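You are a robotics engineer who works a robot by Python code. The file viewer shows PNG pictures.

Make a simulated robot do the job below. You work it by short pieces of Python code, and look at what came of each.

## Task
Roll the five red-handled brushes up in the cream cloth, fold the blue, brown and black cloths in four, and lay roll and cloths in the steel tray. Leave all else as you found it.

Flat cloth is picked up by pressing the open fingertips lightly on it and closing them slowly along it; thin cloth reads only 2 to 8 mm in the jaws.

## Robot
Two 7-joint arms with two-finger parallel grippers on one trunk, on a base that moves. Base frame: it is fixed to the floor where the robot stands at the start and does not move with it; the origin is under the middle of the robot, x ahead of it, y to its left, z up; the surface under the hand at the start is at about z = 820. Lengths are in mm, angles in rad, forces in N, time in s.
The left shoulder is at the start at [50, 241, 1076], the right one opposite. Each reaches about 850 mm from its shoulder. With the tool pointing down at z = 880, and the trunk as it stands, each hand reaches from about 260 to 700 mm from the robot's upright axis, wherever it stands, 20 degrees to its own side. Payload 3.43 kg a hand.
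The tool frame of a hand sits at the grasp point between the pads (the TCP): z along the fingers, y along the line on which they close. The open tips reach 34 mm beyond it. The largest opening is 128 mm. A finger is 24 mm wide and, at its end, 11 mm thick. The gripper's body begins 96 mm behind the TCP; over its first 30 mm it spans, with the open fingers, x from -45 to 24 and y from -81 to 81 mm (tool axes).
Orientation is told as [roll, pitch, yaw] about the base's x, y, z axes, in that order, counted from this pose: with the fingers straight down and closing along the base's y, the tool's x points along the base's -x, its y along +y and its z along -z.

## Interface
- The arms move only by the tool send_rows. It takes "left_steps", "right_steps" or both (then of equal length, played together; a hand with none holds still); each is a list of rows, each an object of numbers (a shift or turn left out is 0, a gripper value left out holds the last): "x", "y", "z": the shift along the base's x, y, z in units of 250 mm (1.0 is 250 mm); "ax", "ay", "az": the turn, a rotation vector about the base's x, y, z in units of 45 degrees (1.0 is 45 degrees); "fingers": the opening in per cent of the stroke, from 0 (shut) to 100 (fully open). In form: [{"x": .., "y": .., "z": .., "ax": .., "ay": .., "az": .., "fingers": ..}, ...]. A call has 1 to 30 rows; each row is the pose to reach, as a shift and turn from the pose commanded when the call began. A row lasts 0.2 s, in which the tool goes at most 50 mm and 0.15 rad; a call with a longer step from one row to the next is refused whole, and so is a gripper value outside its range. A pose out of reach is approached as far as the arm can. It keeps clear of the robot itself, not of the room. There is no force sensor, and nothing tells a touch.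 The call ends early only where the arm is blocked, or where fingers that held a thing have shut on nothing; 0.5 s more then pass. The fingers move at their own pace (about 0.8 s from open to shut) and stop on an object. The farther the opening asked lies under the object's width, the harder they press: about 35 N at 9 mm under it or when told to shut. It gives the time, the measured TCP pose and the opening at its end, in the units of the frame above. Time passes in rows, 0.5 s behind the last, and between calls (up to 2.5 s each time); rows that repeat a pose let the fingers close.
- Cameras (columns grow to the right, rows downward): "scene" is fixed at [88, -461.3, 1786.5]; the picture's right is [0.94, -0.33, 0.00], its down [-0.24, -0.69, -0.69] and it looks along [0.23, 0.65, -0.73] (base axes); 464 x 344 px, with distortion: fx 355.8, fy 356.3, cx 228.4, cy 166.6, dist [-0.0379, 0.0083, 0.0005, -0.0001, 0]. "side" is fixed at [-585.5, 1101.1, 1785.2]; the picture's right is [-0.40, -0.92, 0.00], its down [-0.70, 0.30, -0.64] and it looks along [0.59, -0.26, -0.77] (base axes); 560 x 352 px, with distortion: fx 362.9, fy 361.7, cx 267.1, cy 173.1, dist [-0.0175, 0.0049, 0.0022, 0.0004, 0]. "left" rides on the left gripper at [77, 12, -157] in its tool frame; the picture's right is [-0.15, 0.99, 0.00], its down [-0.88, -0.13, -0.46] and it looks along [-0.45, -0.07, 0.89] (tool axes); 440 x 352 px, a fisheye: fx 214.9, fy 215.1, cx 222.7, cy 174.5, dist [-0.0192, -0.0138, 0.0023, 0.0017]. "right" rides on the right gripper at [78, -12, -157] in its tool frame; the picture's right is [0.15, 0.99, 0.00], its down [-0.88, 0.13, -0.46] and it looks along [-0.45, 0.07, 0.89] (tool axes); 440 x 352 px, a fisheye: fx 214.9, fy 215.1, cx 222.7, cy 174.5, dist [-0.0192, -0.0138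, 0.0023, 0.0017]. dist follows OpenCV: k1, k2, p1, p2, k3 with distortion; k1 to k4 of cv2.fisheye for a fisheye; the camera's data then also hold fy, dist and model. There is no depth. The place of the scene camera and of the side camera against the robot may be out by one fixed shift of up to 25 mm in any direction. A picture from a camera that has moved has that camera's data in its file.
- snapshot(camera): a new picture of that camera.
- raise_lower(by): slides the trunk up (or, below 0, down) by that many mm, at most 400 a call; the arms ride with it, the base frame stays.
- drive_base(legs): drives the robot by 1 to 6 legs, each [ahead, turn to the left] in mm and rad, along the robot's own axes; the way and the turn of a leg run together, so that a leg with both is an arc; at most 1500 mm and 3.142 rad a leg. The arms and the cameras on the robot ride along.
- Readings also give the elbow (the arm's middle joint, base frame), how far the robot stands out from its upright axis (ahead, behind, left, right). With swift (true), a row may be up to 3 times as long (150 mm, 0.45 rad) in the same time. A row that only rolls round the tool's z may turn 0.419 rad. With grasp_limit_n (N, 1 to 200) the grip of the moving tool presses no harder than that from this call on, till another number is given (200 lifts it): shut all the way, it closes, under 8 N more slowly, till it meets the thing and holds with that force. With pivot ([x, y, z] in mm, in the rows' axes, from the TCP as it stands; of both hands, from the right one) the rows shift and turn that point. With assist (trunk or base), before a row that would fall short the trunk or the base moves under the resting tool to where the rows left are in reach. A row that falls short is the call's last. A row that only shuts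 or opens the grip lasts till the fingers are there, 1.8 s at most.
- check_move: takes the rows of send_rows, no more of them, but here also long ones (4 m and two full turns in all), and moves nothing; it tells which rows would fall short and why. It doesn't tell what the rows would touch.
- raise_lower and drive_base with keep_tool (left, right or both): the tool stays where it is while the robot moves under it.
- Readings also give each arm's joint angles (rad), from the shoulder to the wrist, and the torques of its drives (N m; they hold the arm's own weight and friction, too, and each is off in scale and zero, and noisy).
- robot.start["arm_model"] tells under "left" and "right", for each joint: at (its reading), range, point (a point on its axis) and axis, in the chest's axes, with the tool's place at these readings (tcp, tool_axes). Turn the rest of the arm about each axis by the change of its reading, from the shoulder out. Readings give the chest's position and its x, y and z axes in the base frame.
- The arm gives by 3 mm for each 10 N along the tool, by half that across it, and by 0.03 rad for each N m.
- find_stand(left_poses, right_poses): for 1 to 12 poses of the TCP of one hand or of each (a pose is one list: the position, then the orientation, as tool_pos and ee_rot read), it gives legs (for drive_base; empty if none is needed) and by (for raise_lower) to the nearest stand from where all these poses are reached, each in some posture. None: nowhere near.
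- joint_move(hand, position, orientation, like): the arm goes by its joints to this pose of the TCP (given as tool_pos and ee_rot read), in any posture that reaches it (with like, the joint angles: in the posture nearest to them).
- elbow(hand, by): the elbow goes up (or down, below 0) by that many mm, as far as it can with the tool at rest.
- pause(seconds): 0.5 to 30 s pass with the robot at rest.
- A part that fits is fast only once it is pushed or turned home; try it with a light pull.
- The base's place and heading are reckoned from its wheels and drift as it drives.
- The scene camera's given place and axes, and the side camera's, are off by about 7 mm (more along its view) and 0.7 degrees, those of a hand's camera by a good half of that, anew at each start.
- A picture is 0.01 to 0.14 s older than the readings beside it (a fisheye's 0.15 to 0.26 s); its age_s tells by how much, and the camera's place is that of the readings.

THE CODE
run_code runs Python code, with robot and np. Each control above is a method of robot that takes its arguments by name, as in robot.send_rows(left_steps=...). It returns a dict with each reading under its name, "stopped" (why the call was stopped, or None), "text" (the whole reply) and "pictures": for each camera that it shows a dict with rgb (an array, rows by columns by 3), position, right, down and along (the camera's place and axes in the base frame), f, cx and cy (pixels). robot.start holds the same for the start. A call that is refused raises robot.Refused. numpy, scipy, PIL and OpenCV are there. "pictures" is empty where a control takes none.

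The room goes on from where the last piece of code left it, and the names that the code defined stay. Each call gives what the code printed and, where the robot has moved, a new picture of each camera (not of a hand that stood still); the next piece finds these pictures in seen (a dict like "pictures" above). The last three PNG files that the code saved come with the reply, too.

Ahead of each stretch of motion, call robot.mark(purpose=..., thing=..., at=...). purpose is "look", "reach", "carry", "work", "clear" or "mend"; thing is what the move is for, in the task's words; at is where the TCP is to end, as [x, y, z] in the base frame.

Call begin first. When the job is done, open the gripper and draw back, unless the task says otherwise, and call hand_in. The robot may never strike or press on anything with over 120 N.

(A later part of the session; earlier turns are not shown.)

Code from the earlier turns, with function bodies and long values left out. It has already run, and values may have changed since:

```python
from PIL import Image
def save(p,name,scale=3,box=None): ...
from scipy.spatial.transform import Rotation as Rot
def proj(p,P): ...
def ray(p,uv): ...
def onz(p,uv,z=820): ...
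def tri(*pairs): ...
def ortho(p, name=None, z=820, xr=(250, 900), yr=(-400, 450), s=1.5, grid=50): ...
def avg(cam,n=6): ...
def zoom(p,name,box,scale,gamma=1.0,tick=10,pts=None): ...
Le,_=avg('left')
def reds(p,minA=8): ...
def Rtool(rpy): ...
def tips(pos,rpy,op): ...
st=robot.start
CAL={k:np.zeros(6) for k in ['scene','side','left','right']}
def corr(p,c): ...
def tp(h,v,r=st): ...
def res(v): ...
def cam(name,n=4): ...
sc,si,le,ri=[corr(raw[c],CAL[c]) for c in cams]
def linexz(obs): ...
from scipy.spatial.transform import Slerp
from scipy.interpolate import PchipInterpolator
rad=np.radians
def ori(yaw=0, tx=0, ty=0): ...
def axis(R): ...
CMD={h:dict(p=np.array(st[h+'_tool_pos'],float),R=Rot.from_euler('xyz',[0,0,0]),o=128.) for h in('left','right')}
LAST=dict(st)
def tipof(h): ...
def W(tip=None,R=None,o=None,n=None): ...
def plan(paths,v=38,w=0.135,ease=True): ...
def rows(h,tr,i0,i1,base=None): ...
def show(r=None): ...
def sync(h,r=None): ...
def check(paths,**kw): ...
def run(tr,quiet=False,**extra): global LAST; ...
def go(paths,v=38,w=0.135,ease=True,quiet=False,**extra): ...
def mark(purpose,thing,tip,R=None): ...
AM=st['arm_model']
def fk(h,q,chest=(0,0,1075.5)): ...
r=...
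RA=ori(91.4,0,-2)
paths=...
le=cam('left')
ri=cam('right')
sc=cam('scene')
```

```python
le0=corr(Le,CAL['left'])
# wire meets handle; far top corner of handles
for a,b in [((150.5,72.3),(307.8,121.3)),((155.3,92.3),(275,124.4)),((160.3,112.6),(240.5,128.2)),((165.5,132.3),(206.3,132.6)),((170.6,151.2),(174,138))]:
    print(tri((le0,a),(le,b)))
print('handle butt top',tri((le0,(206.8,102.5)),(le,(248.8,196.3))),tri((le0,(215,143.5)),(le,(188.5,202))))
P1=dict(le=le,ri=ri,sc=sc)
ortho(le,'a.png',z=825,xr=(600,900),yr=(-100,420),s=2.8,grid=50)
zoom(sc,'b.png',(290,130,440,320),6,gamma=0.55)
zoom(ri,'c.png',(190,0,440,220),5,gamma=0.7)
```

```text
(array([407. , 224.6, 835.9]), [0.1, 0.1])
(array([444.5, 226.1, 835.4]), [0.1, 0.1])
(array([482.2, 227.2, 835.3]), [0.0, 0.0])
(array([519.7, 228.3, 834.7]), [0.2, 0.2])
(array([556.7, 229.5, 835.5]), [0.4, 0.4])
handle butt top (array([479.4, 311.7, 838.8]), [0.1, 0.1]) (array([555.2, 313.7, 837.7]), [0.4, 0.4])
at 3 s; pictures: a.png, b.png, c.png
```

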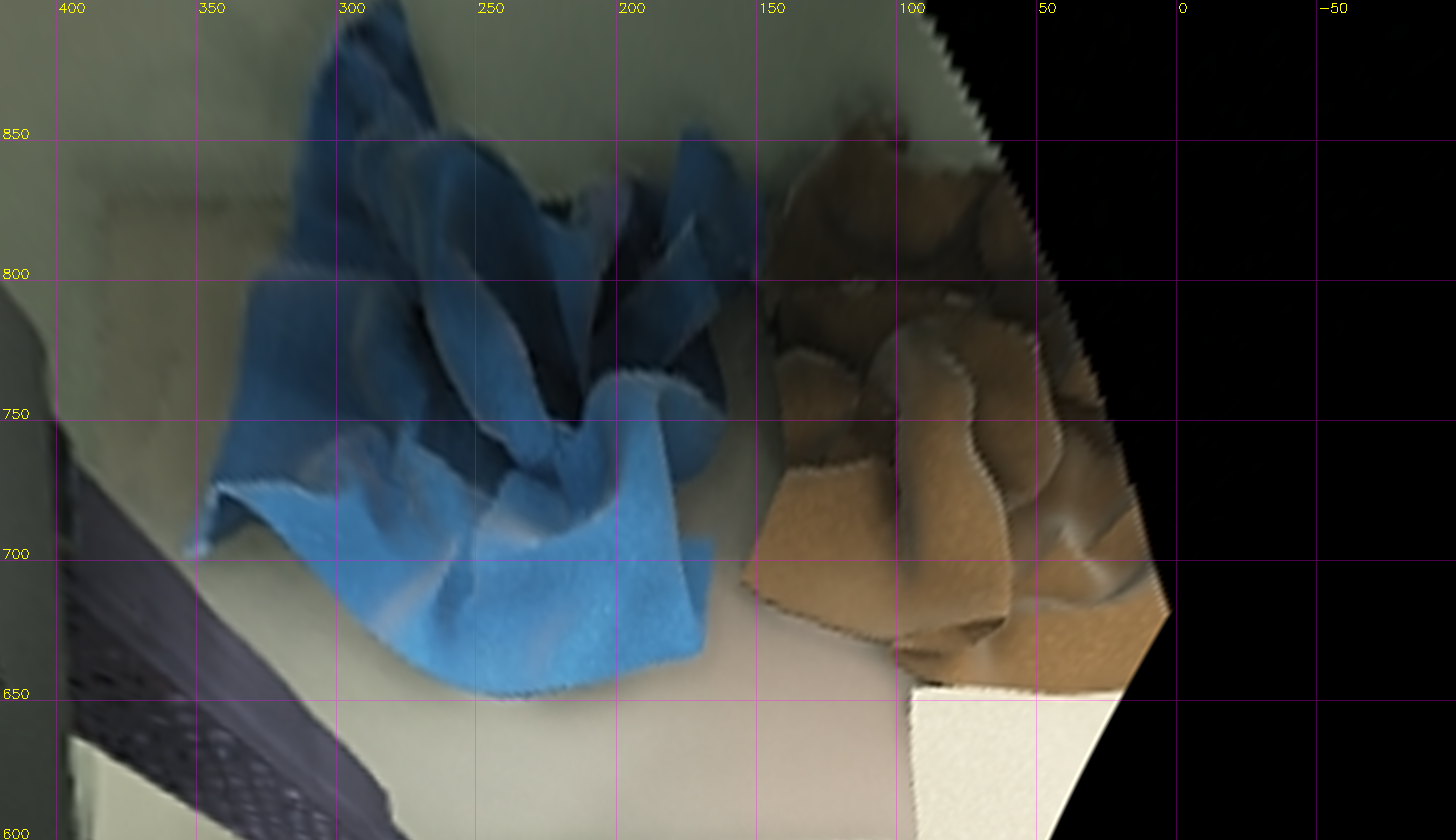

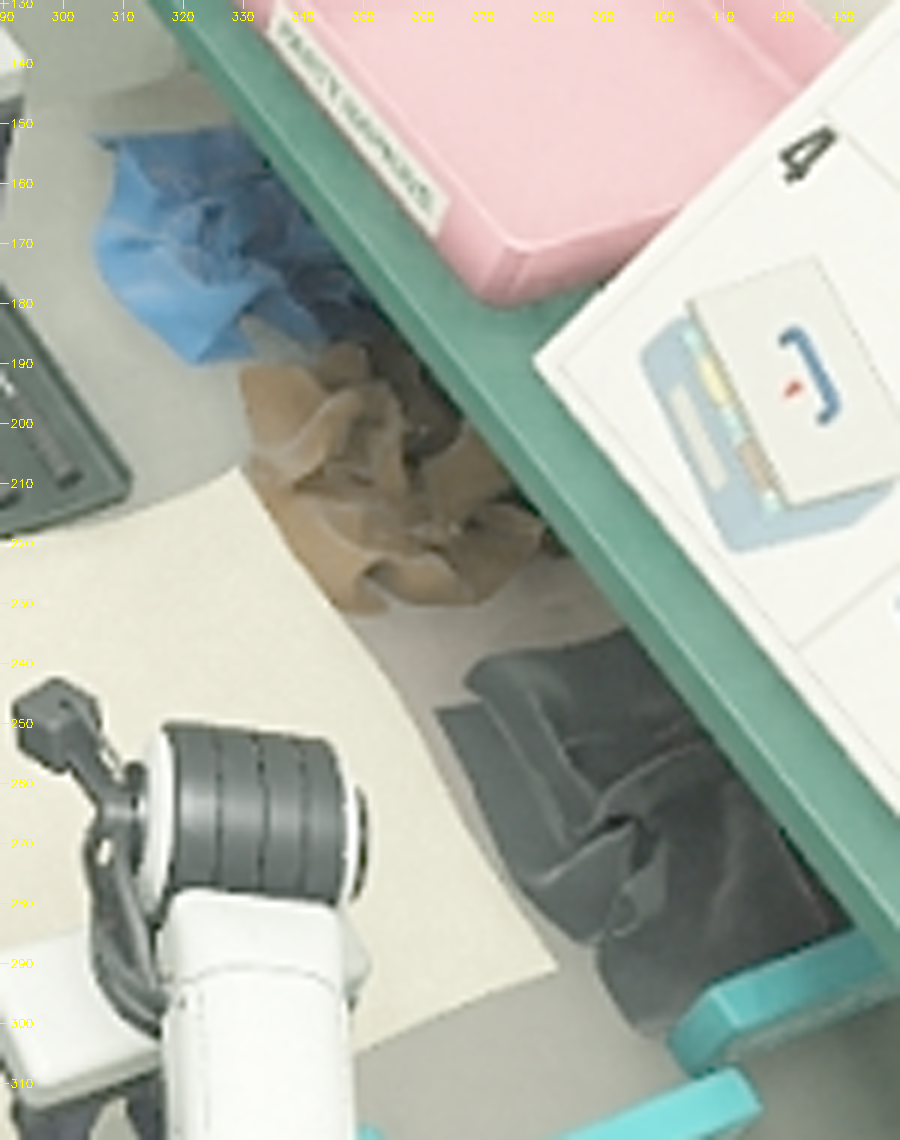

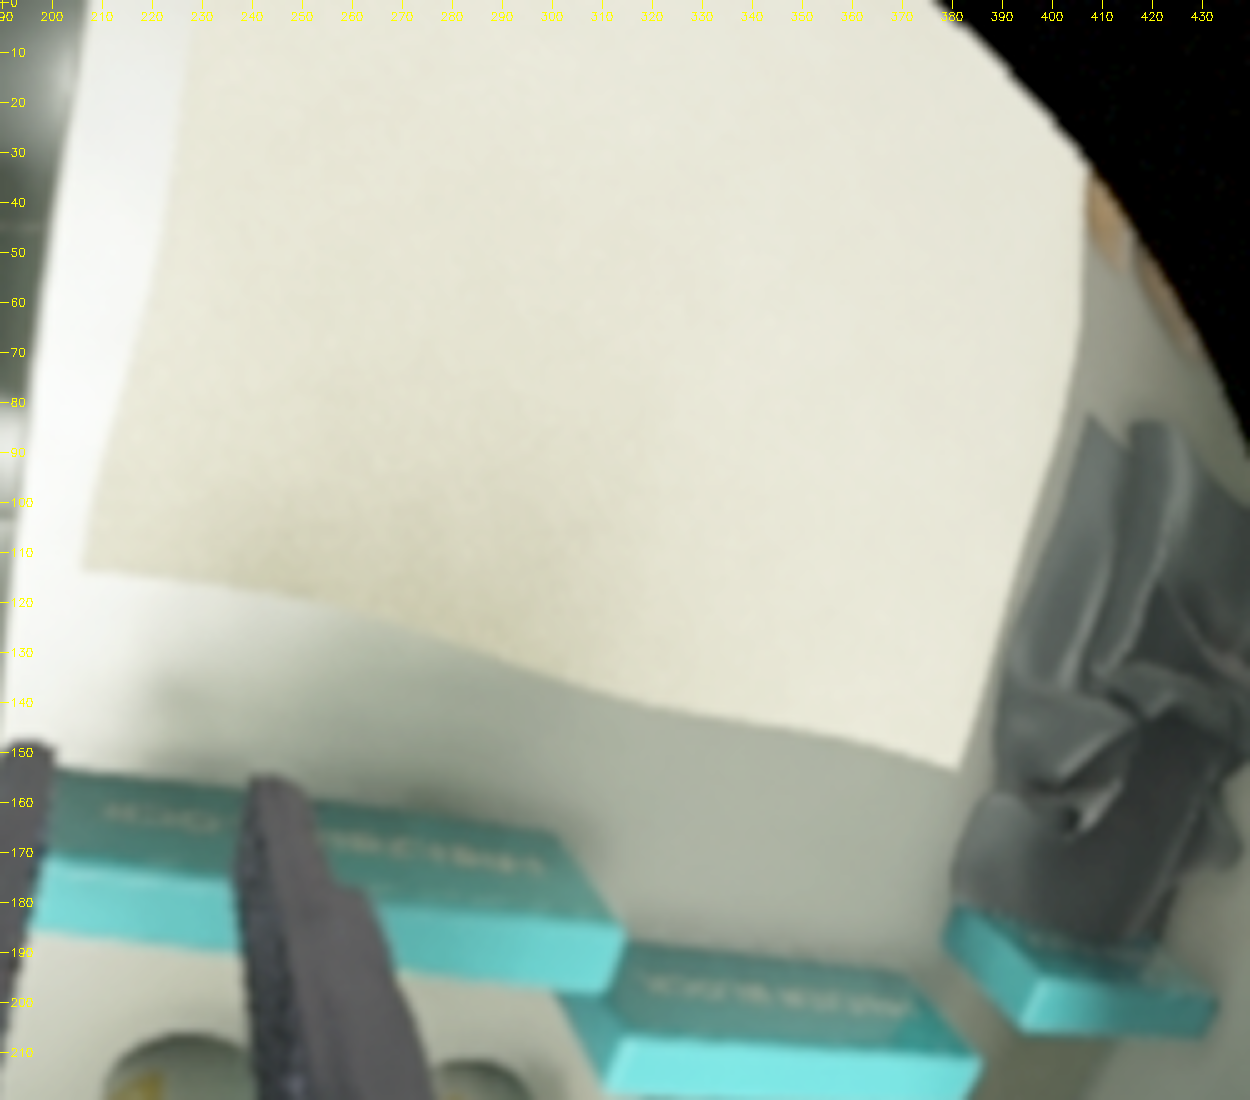

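```python
mark('reach','red-handled brushes',[510,244,829.5],RA)
go({'left':[W([518.5,244,848],RA,99,n=2),W([519,244,829.5],n=3),W(n=1),W([511,244,829.5],o=54,n=7),W([510,244,829.5],o=39,n=3),W(n=2)]})
le=cam('left');zoom(le,'b.png',(80,20,380,240),4);
```

```text
left tip [510.3 243.9 830. ] err [ 0.2 -0.1  0.5] [ 0.1 -0.2  0.2] open 46.9 elb [276.0, 429.0, 1177.0] q [ 2.04  0.7  -2.17  1.62 -1.24  1.26 -0.78] tau [14.8 -2.1  5.7 -2.3  0.  -0.1  0.1]
right tip [ 379.7 -225.3  900. ] err [-0.2 -0.2  0. ] [-0.2  0.1 -0.2] open 36.1 elb [224.0, -481.0, 1167.0] q [ 2.08  0.95 -1.84  2.08 -1.24  1.56 -0.44] tau [10.7 -2.2  5.9 -2.   0.1  0.   0. ]
t 13.4 chest [0.0, 0.0, 1075.3] stopped None
at 14 s; pictures: scene, left, side, b.png
```

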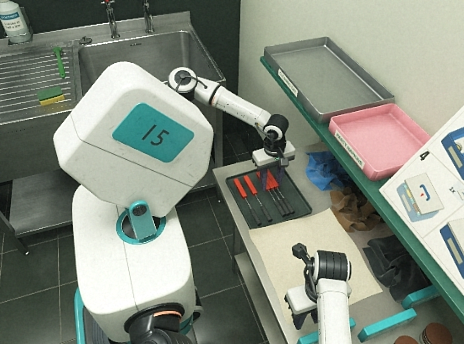

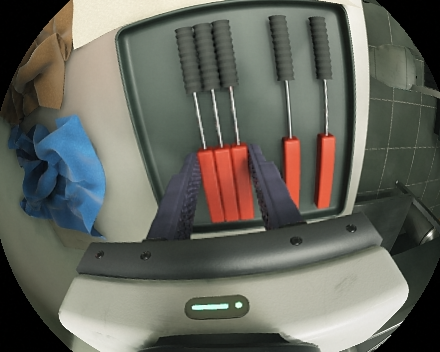

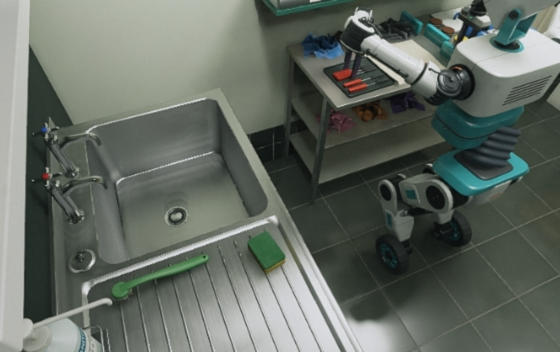

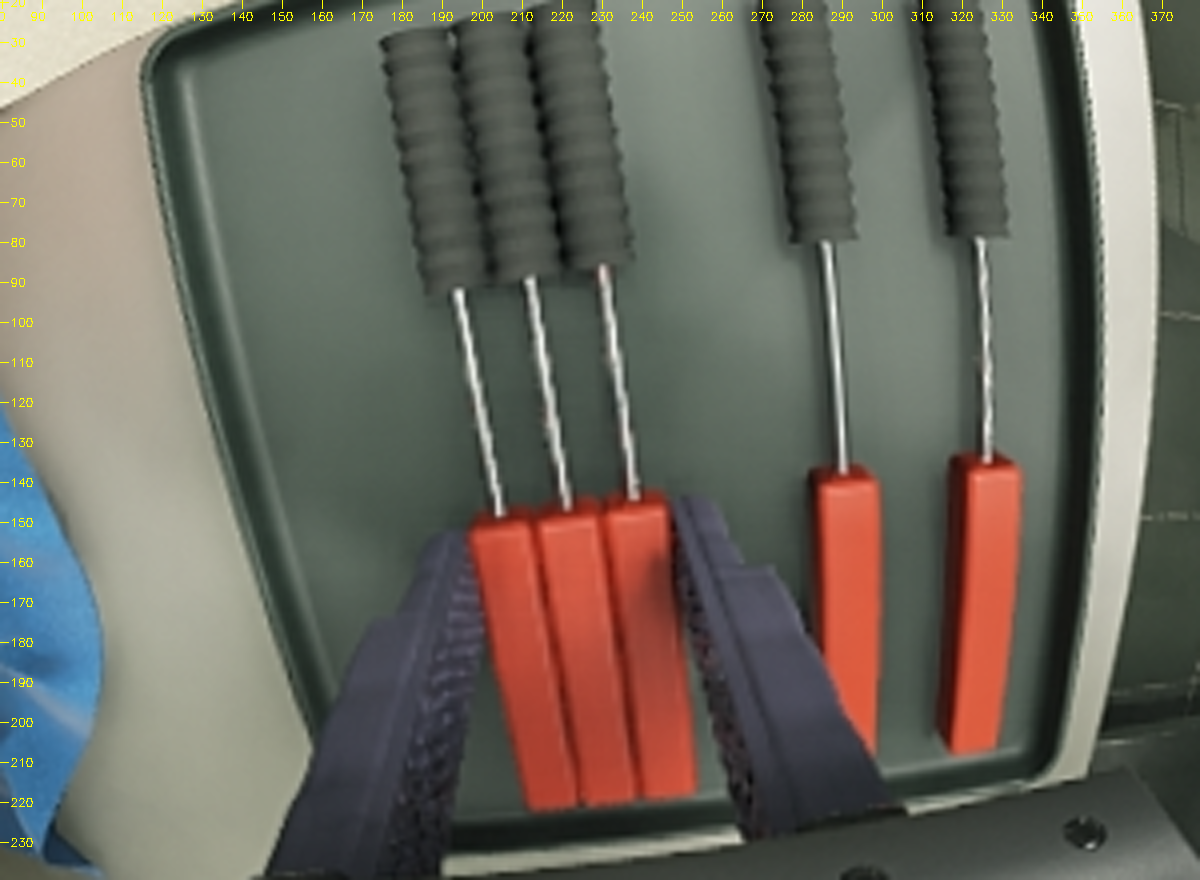

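```python
RB=ori(87.8,0,0)
paths={'left':[W([503,244,862],n=3),W([490,110,872],RB),W([489,-20,850]),W([489,-23,828],n=3)]}
check(paths)
mark('carry','red-handled brushes',[489,-23,828],RB)
go(paths)
le=cam('left');ri=cam('right');sc=cam('scene')
zoom(le,'b.png',(80,20,380,240),4);zoom(ri,'c.png',(190,0,440,220),4);
```

```text
16 rows: every row is in reach
left tip [489.2 -23.  827.5] err [ 0.2 -0.2 -0.5] [ 0.3 -0.   0.3] open 46.9 elb [344.0, 227.0, 1174.0] q [ 1.92  0.01 -2.02  1.28 -1.09  1.29 -0.49] tau [17.2  2.4  5.4 -2.7 -0.  -0.1  0.1]
right tip [ 379.7 -225.3  900. ] err [-0.2 -0.2  0. ] [-0.2  0.1 -0.2] open 36.1 elb [224.0, -482.0, 1167.0] q [ 2.08  0.95 -1.84  2.08 -1.24  1.56 -0.44] tau [10.7 -1.9  5.9 -2.   0.1  0.   0. ]
t 19.6 chest [0.0, 0.0, 1075.6] stopped None
at 21 s; pictures: scene, left, side, b.png, c.png
```

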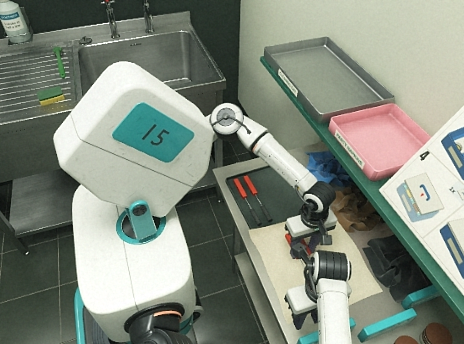

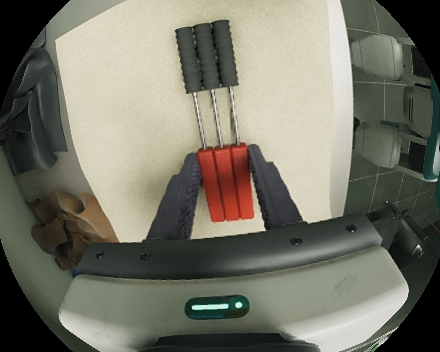

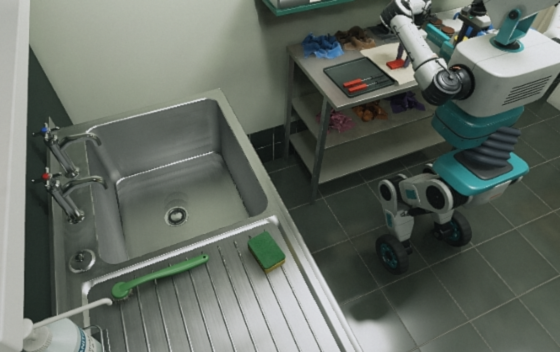

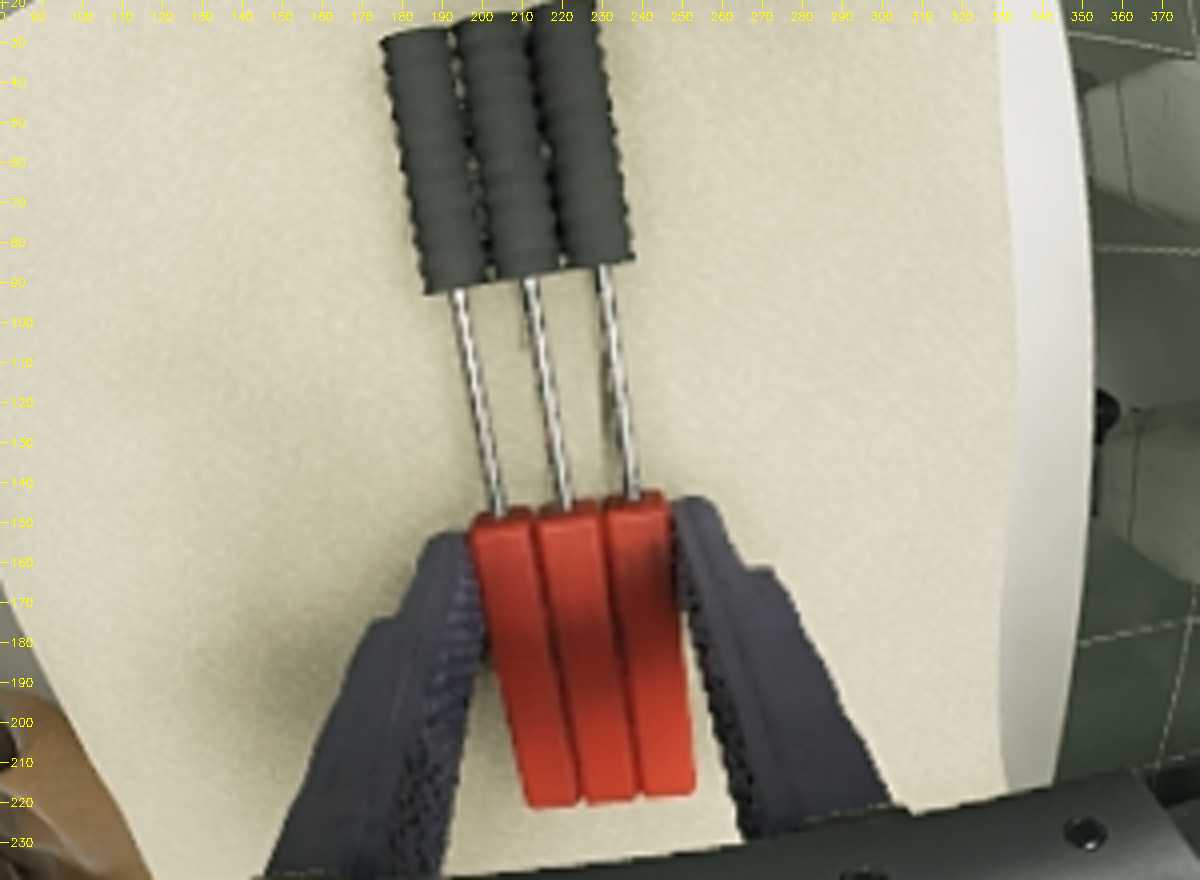

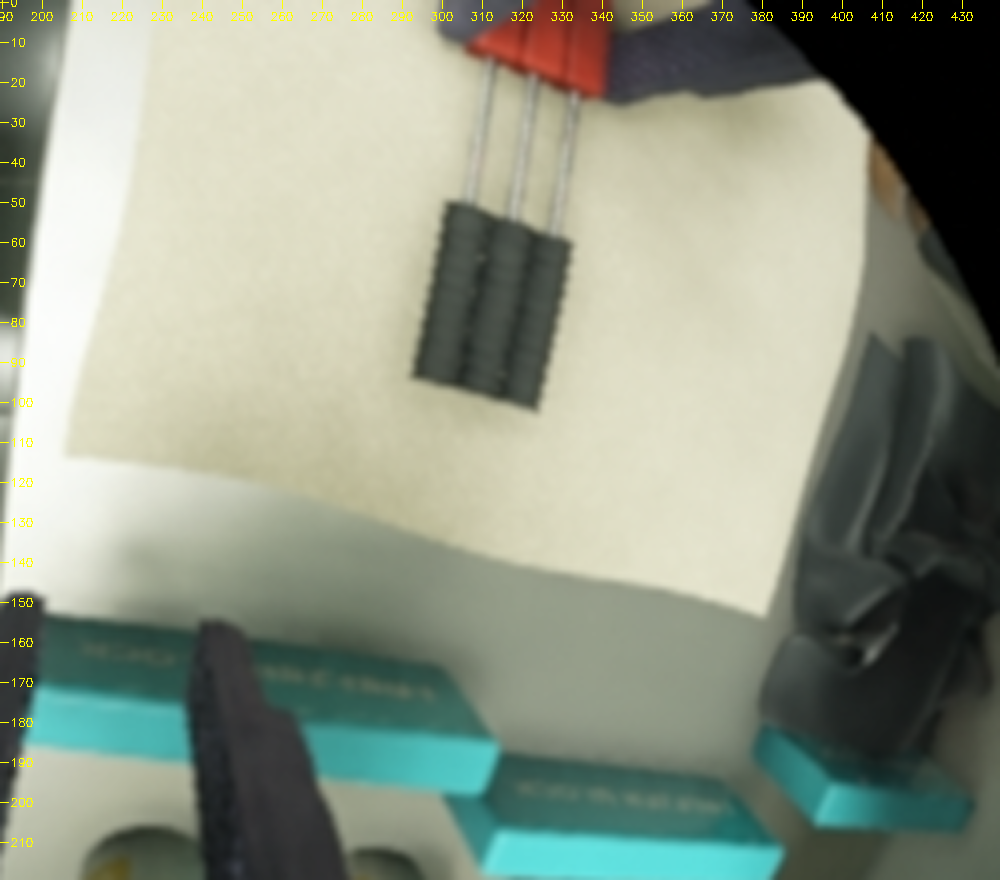

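```python
P2=dict(le=le,ri=ri,sc=sc)
ortho(le,'a.png',z=820,xr=(330,860),yr=(-300,150),s=2.2,grid=50)
mark('clear','red-handled brushes',[487,-15,862],RB)
go({'left':[W([489,-23,826.5],n=1),W(o=60,n=3),W([487,-15,862],n=2)]},quiet=True)
RC=ori(91.4,0,0)
mark('reach','red-handled brushes',[425.5,243,829.5],RC)
go({'left':[W([455,120,880],RC,62),W([425.5,241,856]),W([425.5,243,829.5],n=3),W(n=1),W(o=38,n=4),W(o=22,n=3),W(n=2)]})
le=cam('left');zoom(le,'b.png',(80,20,380,240),4);
```

```text
left tip [425.6 242.4 829.7] err [ 0.  -0.5  0.2] [-0.1 -0.1  0.2] open 31.0 elb [239.0, 466.0, 1176.0] q [ 2.11  0.87 -2.17  1.95 -1.31  1.29 -0.6 ] tau [12.6 -2.7  6.  -1.9  0.  -0.   0.1]
right tip [ 379.7 -225.3  900. ] err [-0.2 -0.2  0. ] [-0.2  0.1 -0.2] open 36.1 elb [224.0, -481.0, 1170.0] q [ 2.1   0.94 -1.87  2.08 -1.24  1.55 -0.45] tau [10.7 -2.2  5.9 -2.   0.1  0.   0. ]
t 33.9 chest [-0.0, 0.0, 1076.3] stopped None
at 34 s; pictures: scene, left, side, a.png, b.png
```

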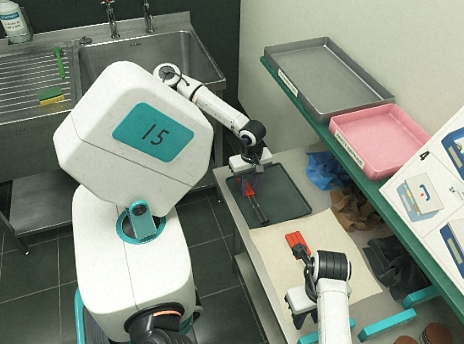

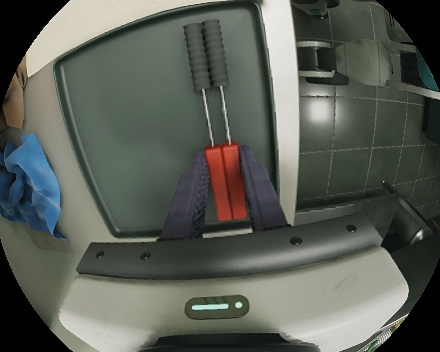

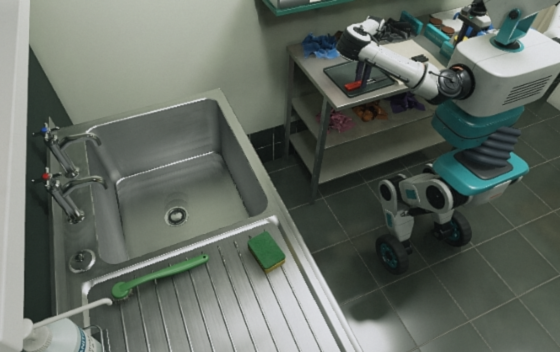

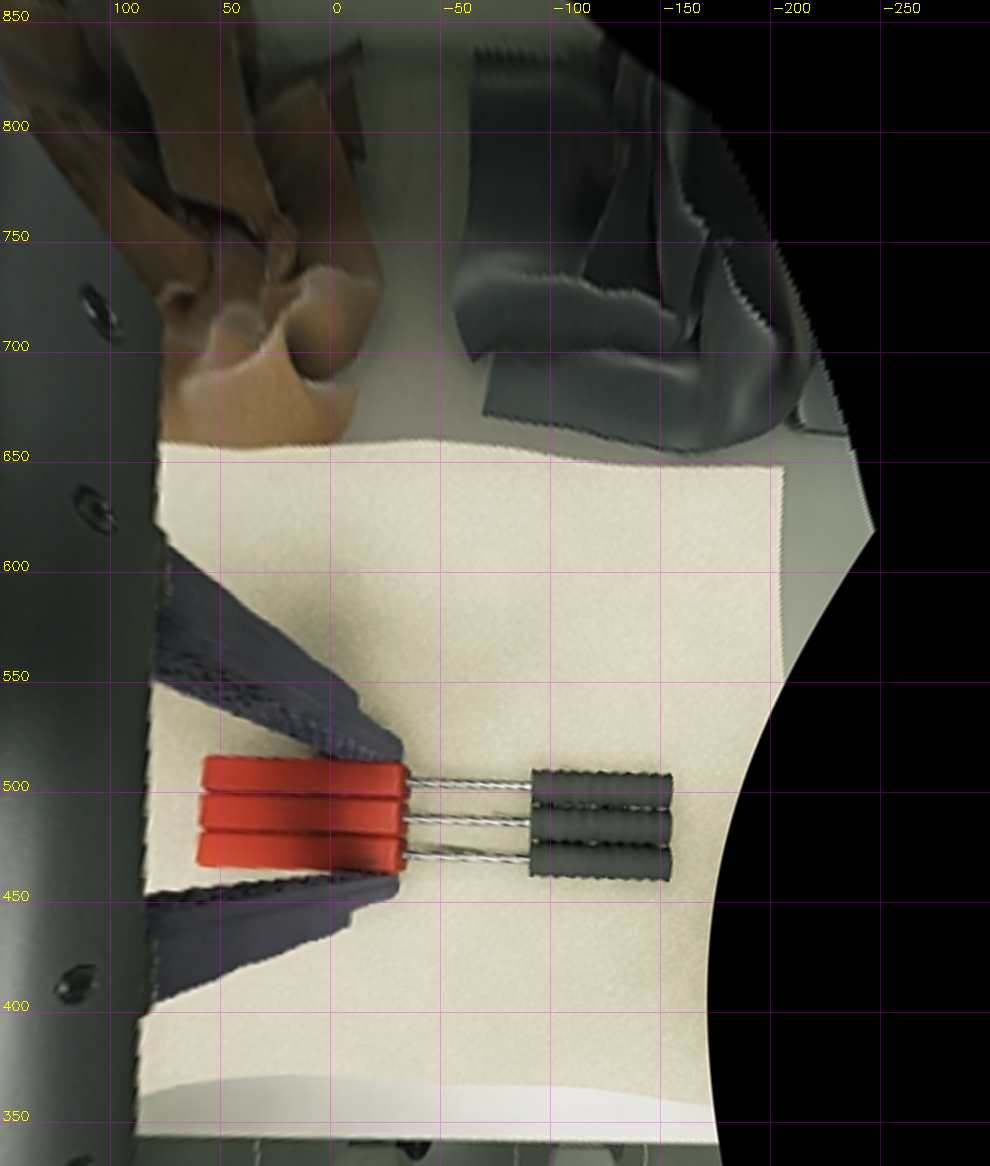

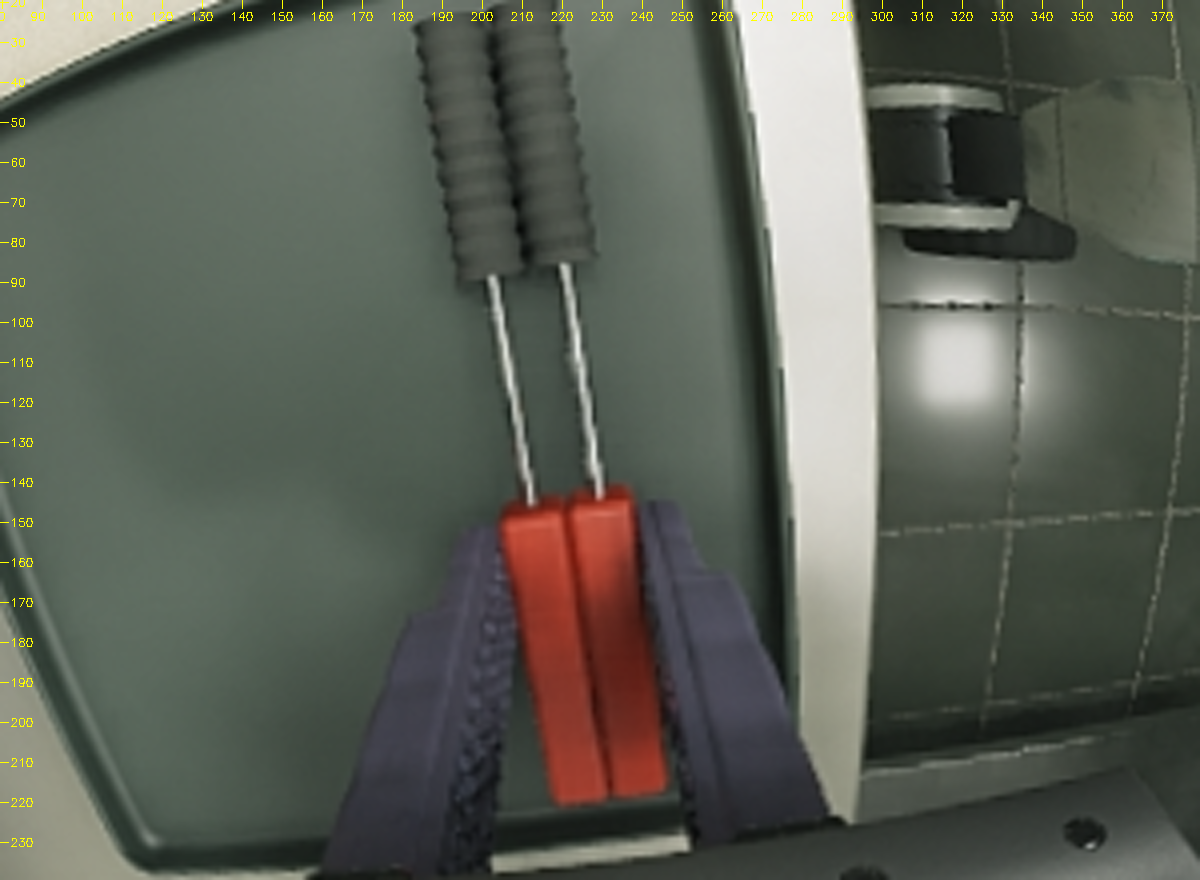

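```python
ri=cam('right');ortho(ri,'a.png',z=834,xr=(420,560),yr=(-180,30),s=4,grid=10)
mark('carry','red-handled brushes',[489,-23,843],RB)
go({'left':[W([428,242,862],n=3),W([470,110,882],RB),W([489,-20,866]),W([489,-23,843],n=3)]})
le=cam('left');ri=cam('right')
zoom(le,'b.png',(80,0,380,240),4);zoom(ri,'c.png',(260,0,380,120),8);
```

```text
left tip [488.9 -23.1 842.9] err [-0.2 -0.2 -0.1] [ 0.2 -0.1  0.2] open 31.0 elb [344.0, 232.0, 1176.0] q [ 1.92  0.03 -1.97  1.28 -1.11  1.33 -0.49] tau [16.   2.3  5.3 -2.6 -0.  -0.1  0. ]
right tip [ 379.7 -225.3  900. ] err [-0.2 -0.2  0. ] [-0.2  0.1 -0.2] open 36.1 elb [223.0, -481.0, 1170.0] q [ 2.1   0.94 -1.87  2.08 -1.24  1.55 -0.45] tau [10.6 -1.9  5.9 -2.   0.1  0.  -0. ]
t 40.4 chest [-0.0, 0.0, 1075.8] stopped None
at 41 s; pictures: scene, left, side, a.png, b.png, c.png
```

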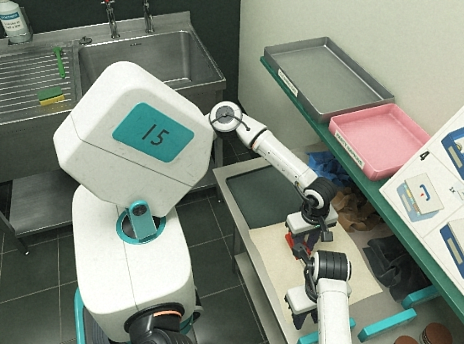

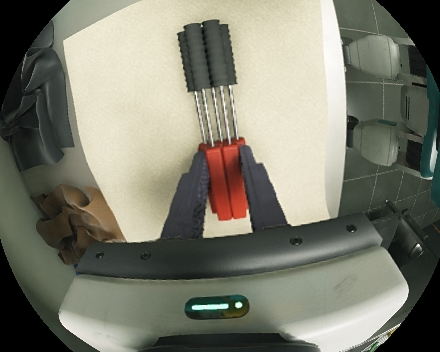

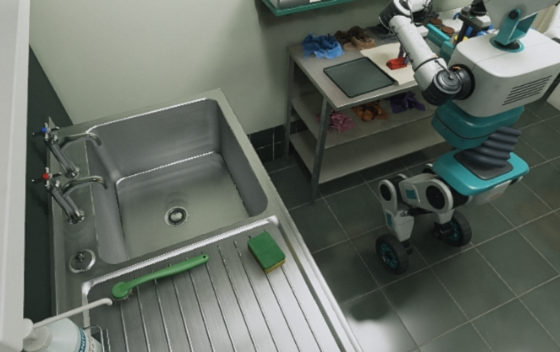

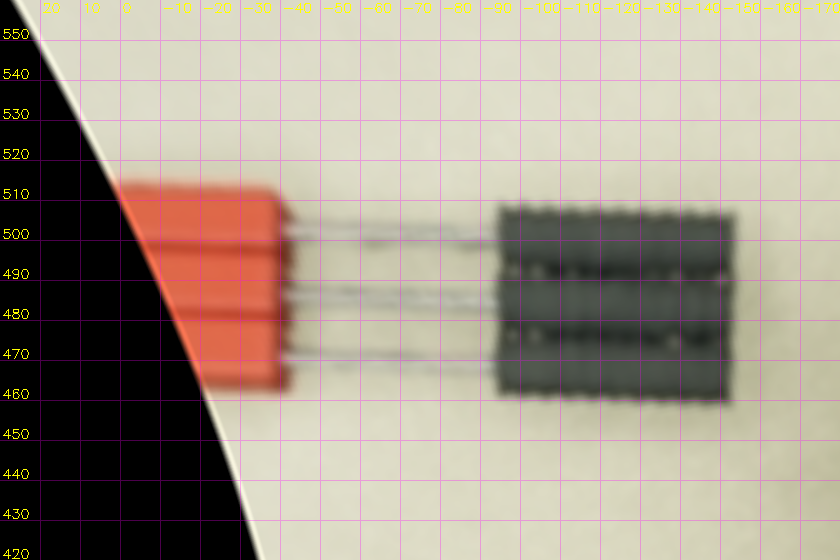

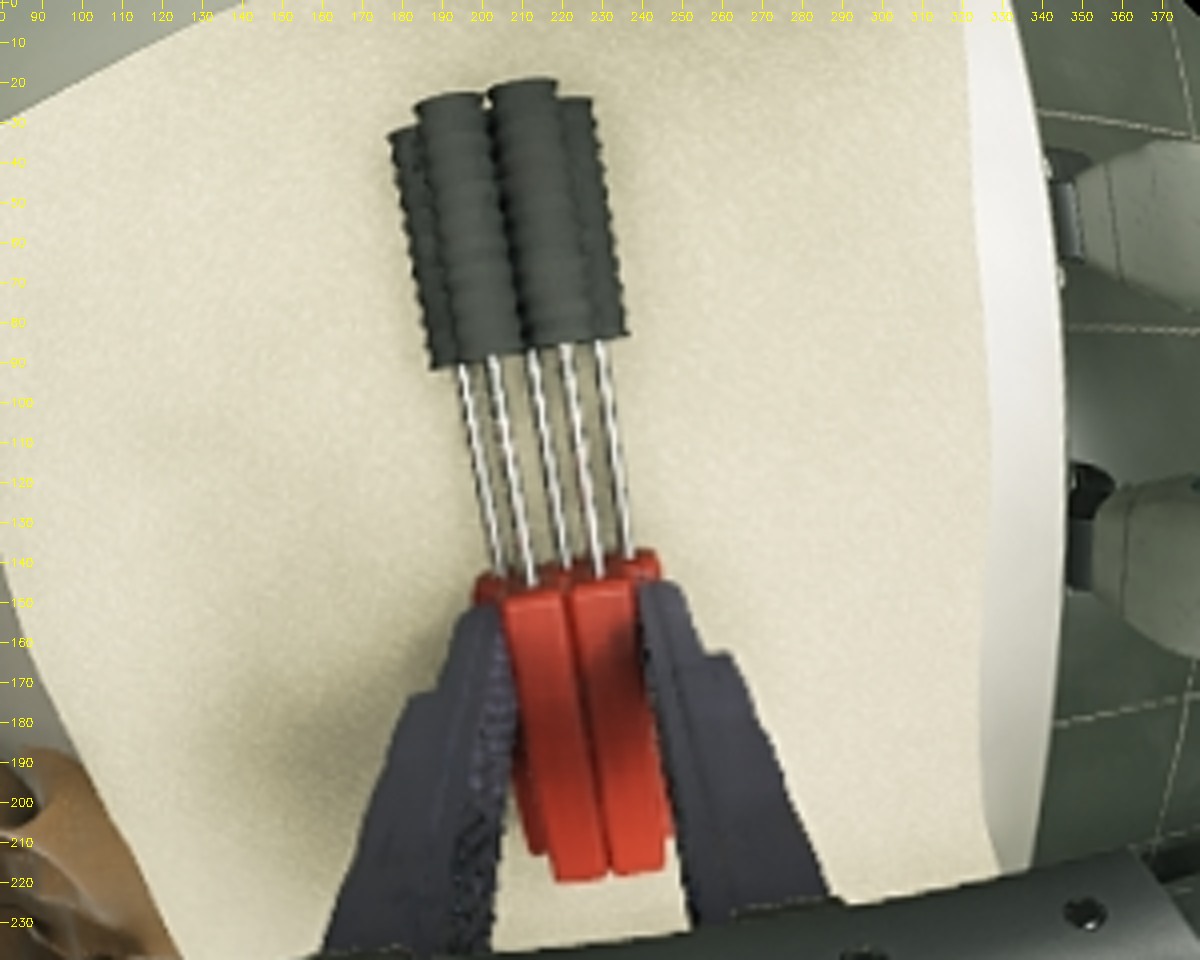

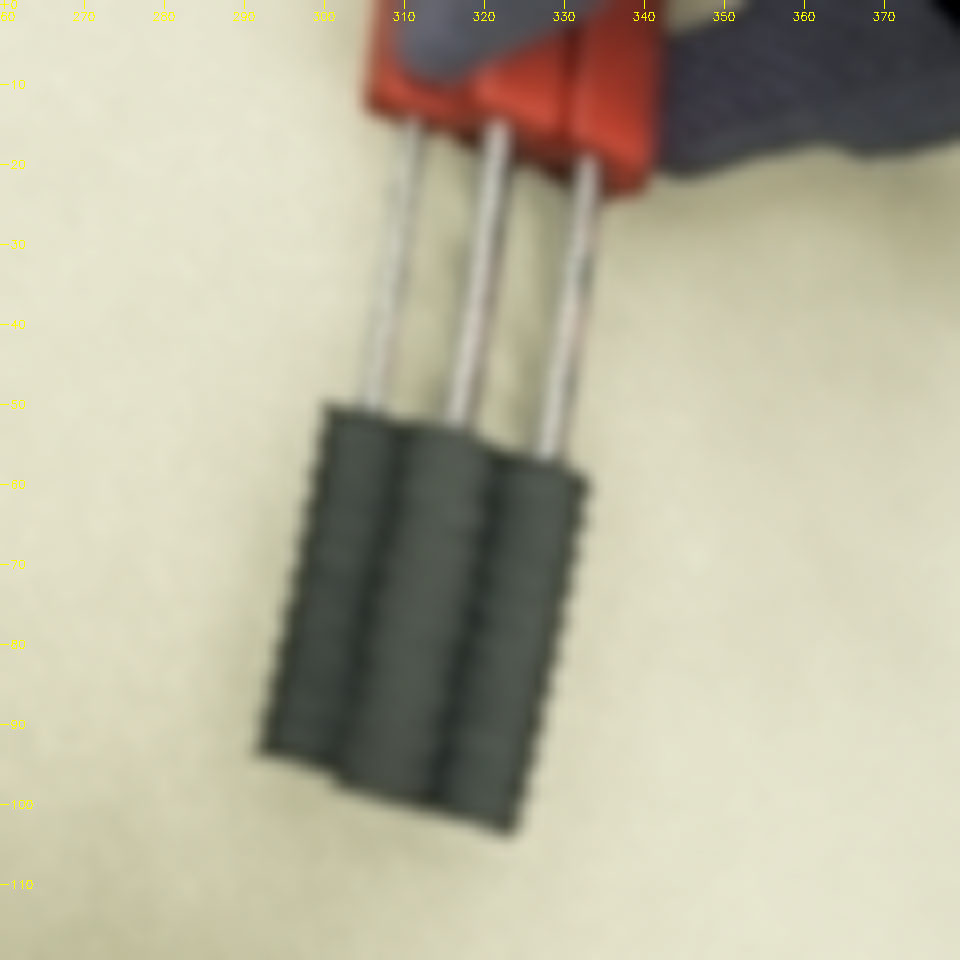

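```python
mark('clear','red-handled brushes',[480,-10,878],RB)
go({'left':[W([489,-23,841.3],n=1),W(o=44,n=3),W([484,-15,878],n=2)]},quiet=True)
RL=ori(88);RR=ori(-92)
paths={'left':[W([420,45,870],RL,34),W([389,64,840],o=32),W([389,64,818.5],n=4)],
       'right':[W([380,-195,870],RR,33),W([380,-172,840],o=32),W([380,-172,818.5],n=4)]}
check(paths)
mark('reach','cream cloth',[389,64,818.5],RL)
go(paths)
le=cam('left');ri=cam('right')
a=zoom(le,None,(140,90,310,200),7);b=zoom(ri,None,(140,90,310,200),7);Image.fromarray(np.vstack([a,b])).save('a.png')
```

```text
9 rows: every row is in reach
left tip [389.   64.  821.4] err [-0.1 -0.1  2.9] [ 0.2 -0.1 -0.1] open 31.0 elb [318.0, 333.0, 1202.0] q [ 2.04  0.36 -2.04  1.92 -1.23  1.17 -0.22] tau [11.1 -0.4  4.  -1.5  0.1 -0.3  0.1]
right tip [ 380.2 -171.7  821.3] err [0.1 0.4 2.8] [-0.2 -0.2 -0.3] open 31.9 elb [272.0, -445.0, 1150.0] q [ 1.93  0.78 -1.92  2.1  -1.4   1.36 -0.27] tau [ 9.4 -1.3  4.1 -0.8  0.1 -0.1 -0. ]
t 46.7 chest [-0.7, 0.1, 1075.3] stopped None
at 47 s; pictures: scene, right, left, side, a.png
```

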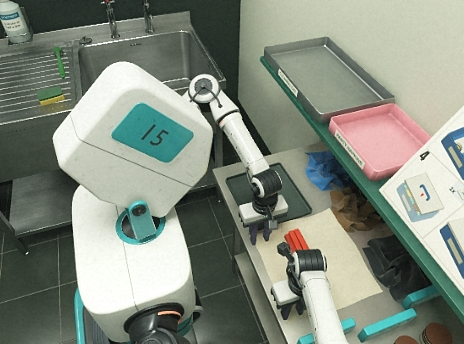

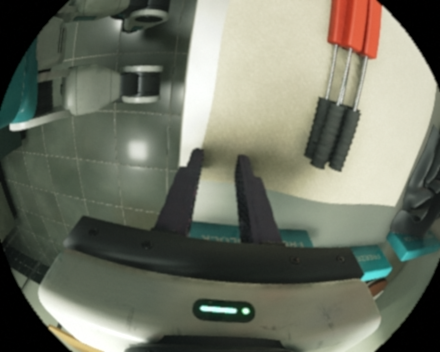

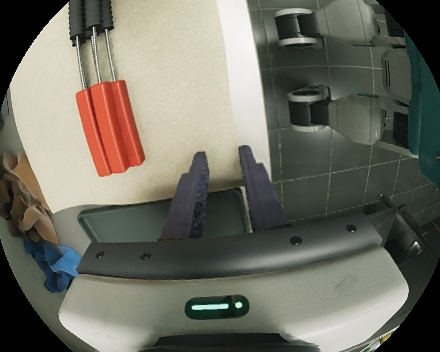

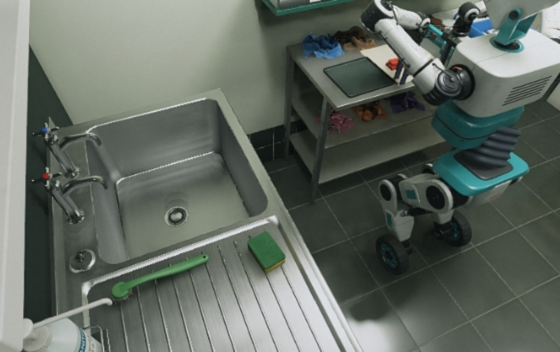

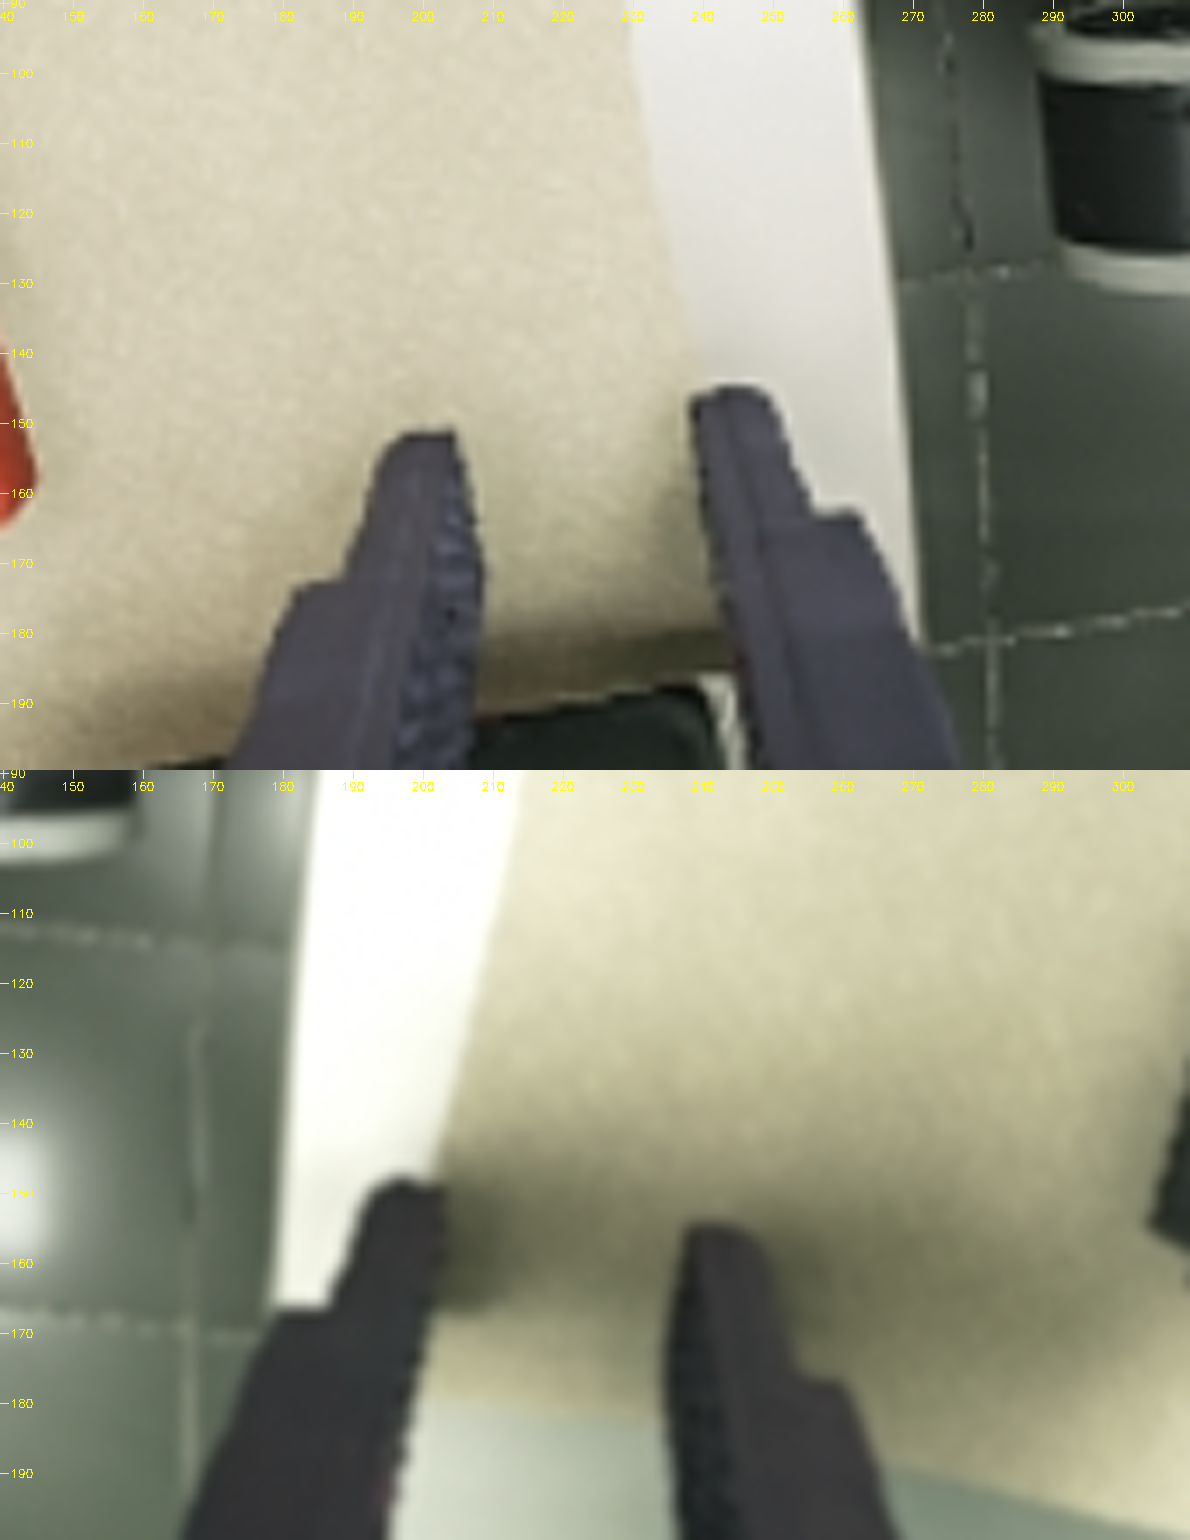

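```python
mark('work','cream cloth',[402,64,819.5],RL)
go({'left':[W([402,64,819.3],o=0,n=7),W(n=2)],'right':[W([393,-172,819.3],o=0,n=7),W(n=2)]},ease=False)
le=cam('left');ri=cam('right')
a=zoom(le,None,(140,90,310,200),7);b=zoom(ri,None,(140,90,310,200),7);Image.fromarray(np.vstack([a,b])).save('a.png')
```

```text
left tip [401.7  63.2 821.5] err [-0.3 -0.7  2.2] [-0.1  0.  -0.1] open 0.0 elb [320.0, 332.0, 1198.0] q [ 2.03  0.36 -2.04  1.87 -1.22  1.18 -0.26] tau [12.7  0.5  4.2 -2.  -0.2  0.2  0. ]
right tip [ 393.3 -171.2  822.5] err [0.2 0.7 3.2] [ 0.1 -0.1 -0. ] open 8.0 elb [275.0, -441.0, 1153.0] q [ 1.93  0.76 -1.94  2.05 -1.39  1.35 -0.31] tau [10.1 -0.5  3.9 -0.8 -0.1  0.2  0. ]
t 49.1 chest [-0.6, 0.2, 1075.6] stopped None
at 49 s; pictures: scene, right, left, side, a.png
```

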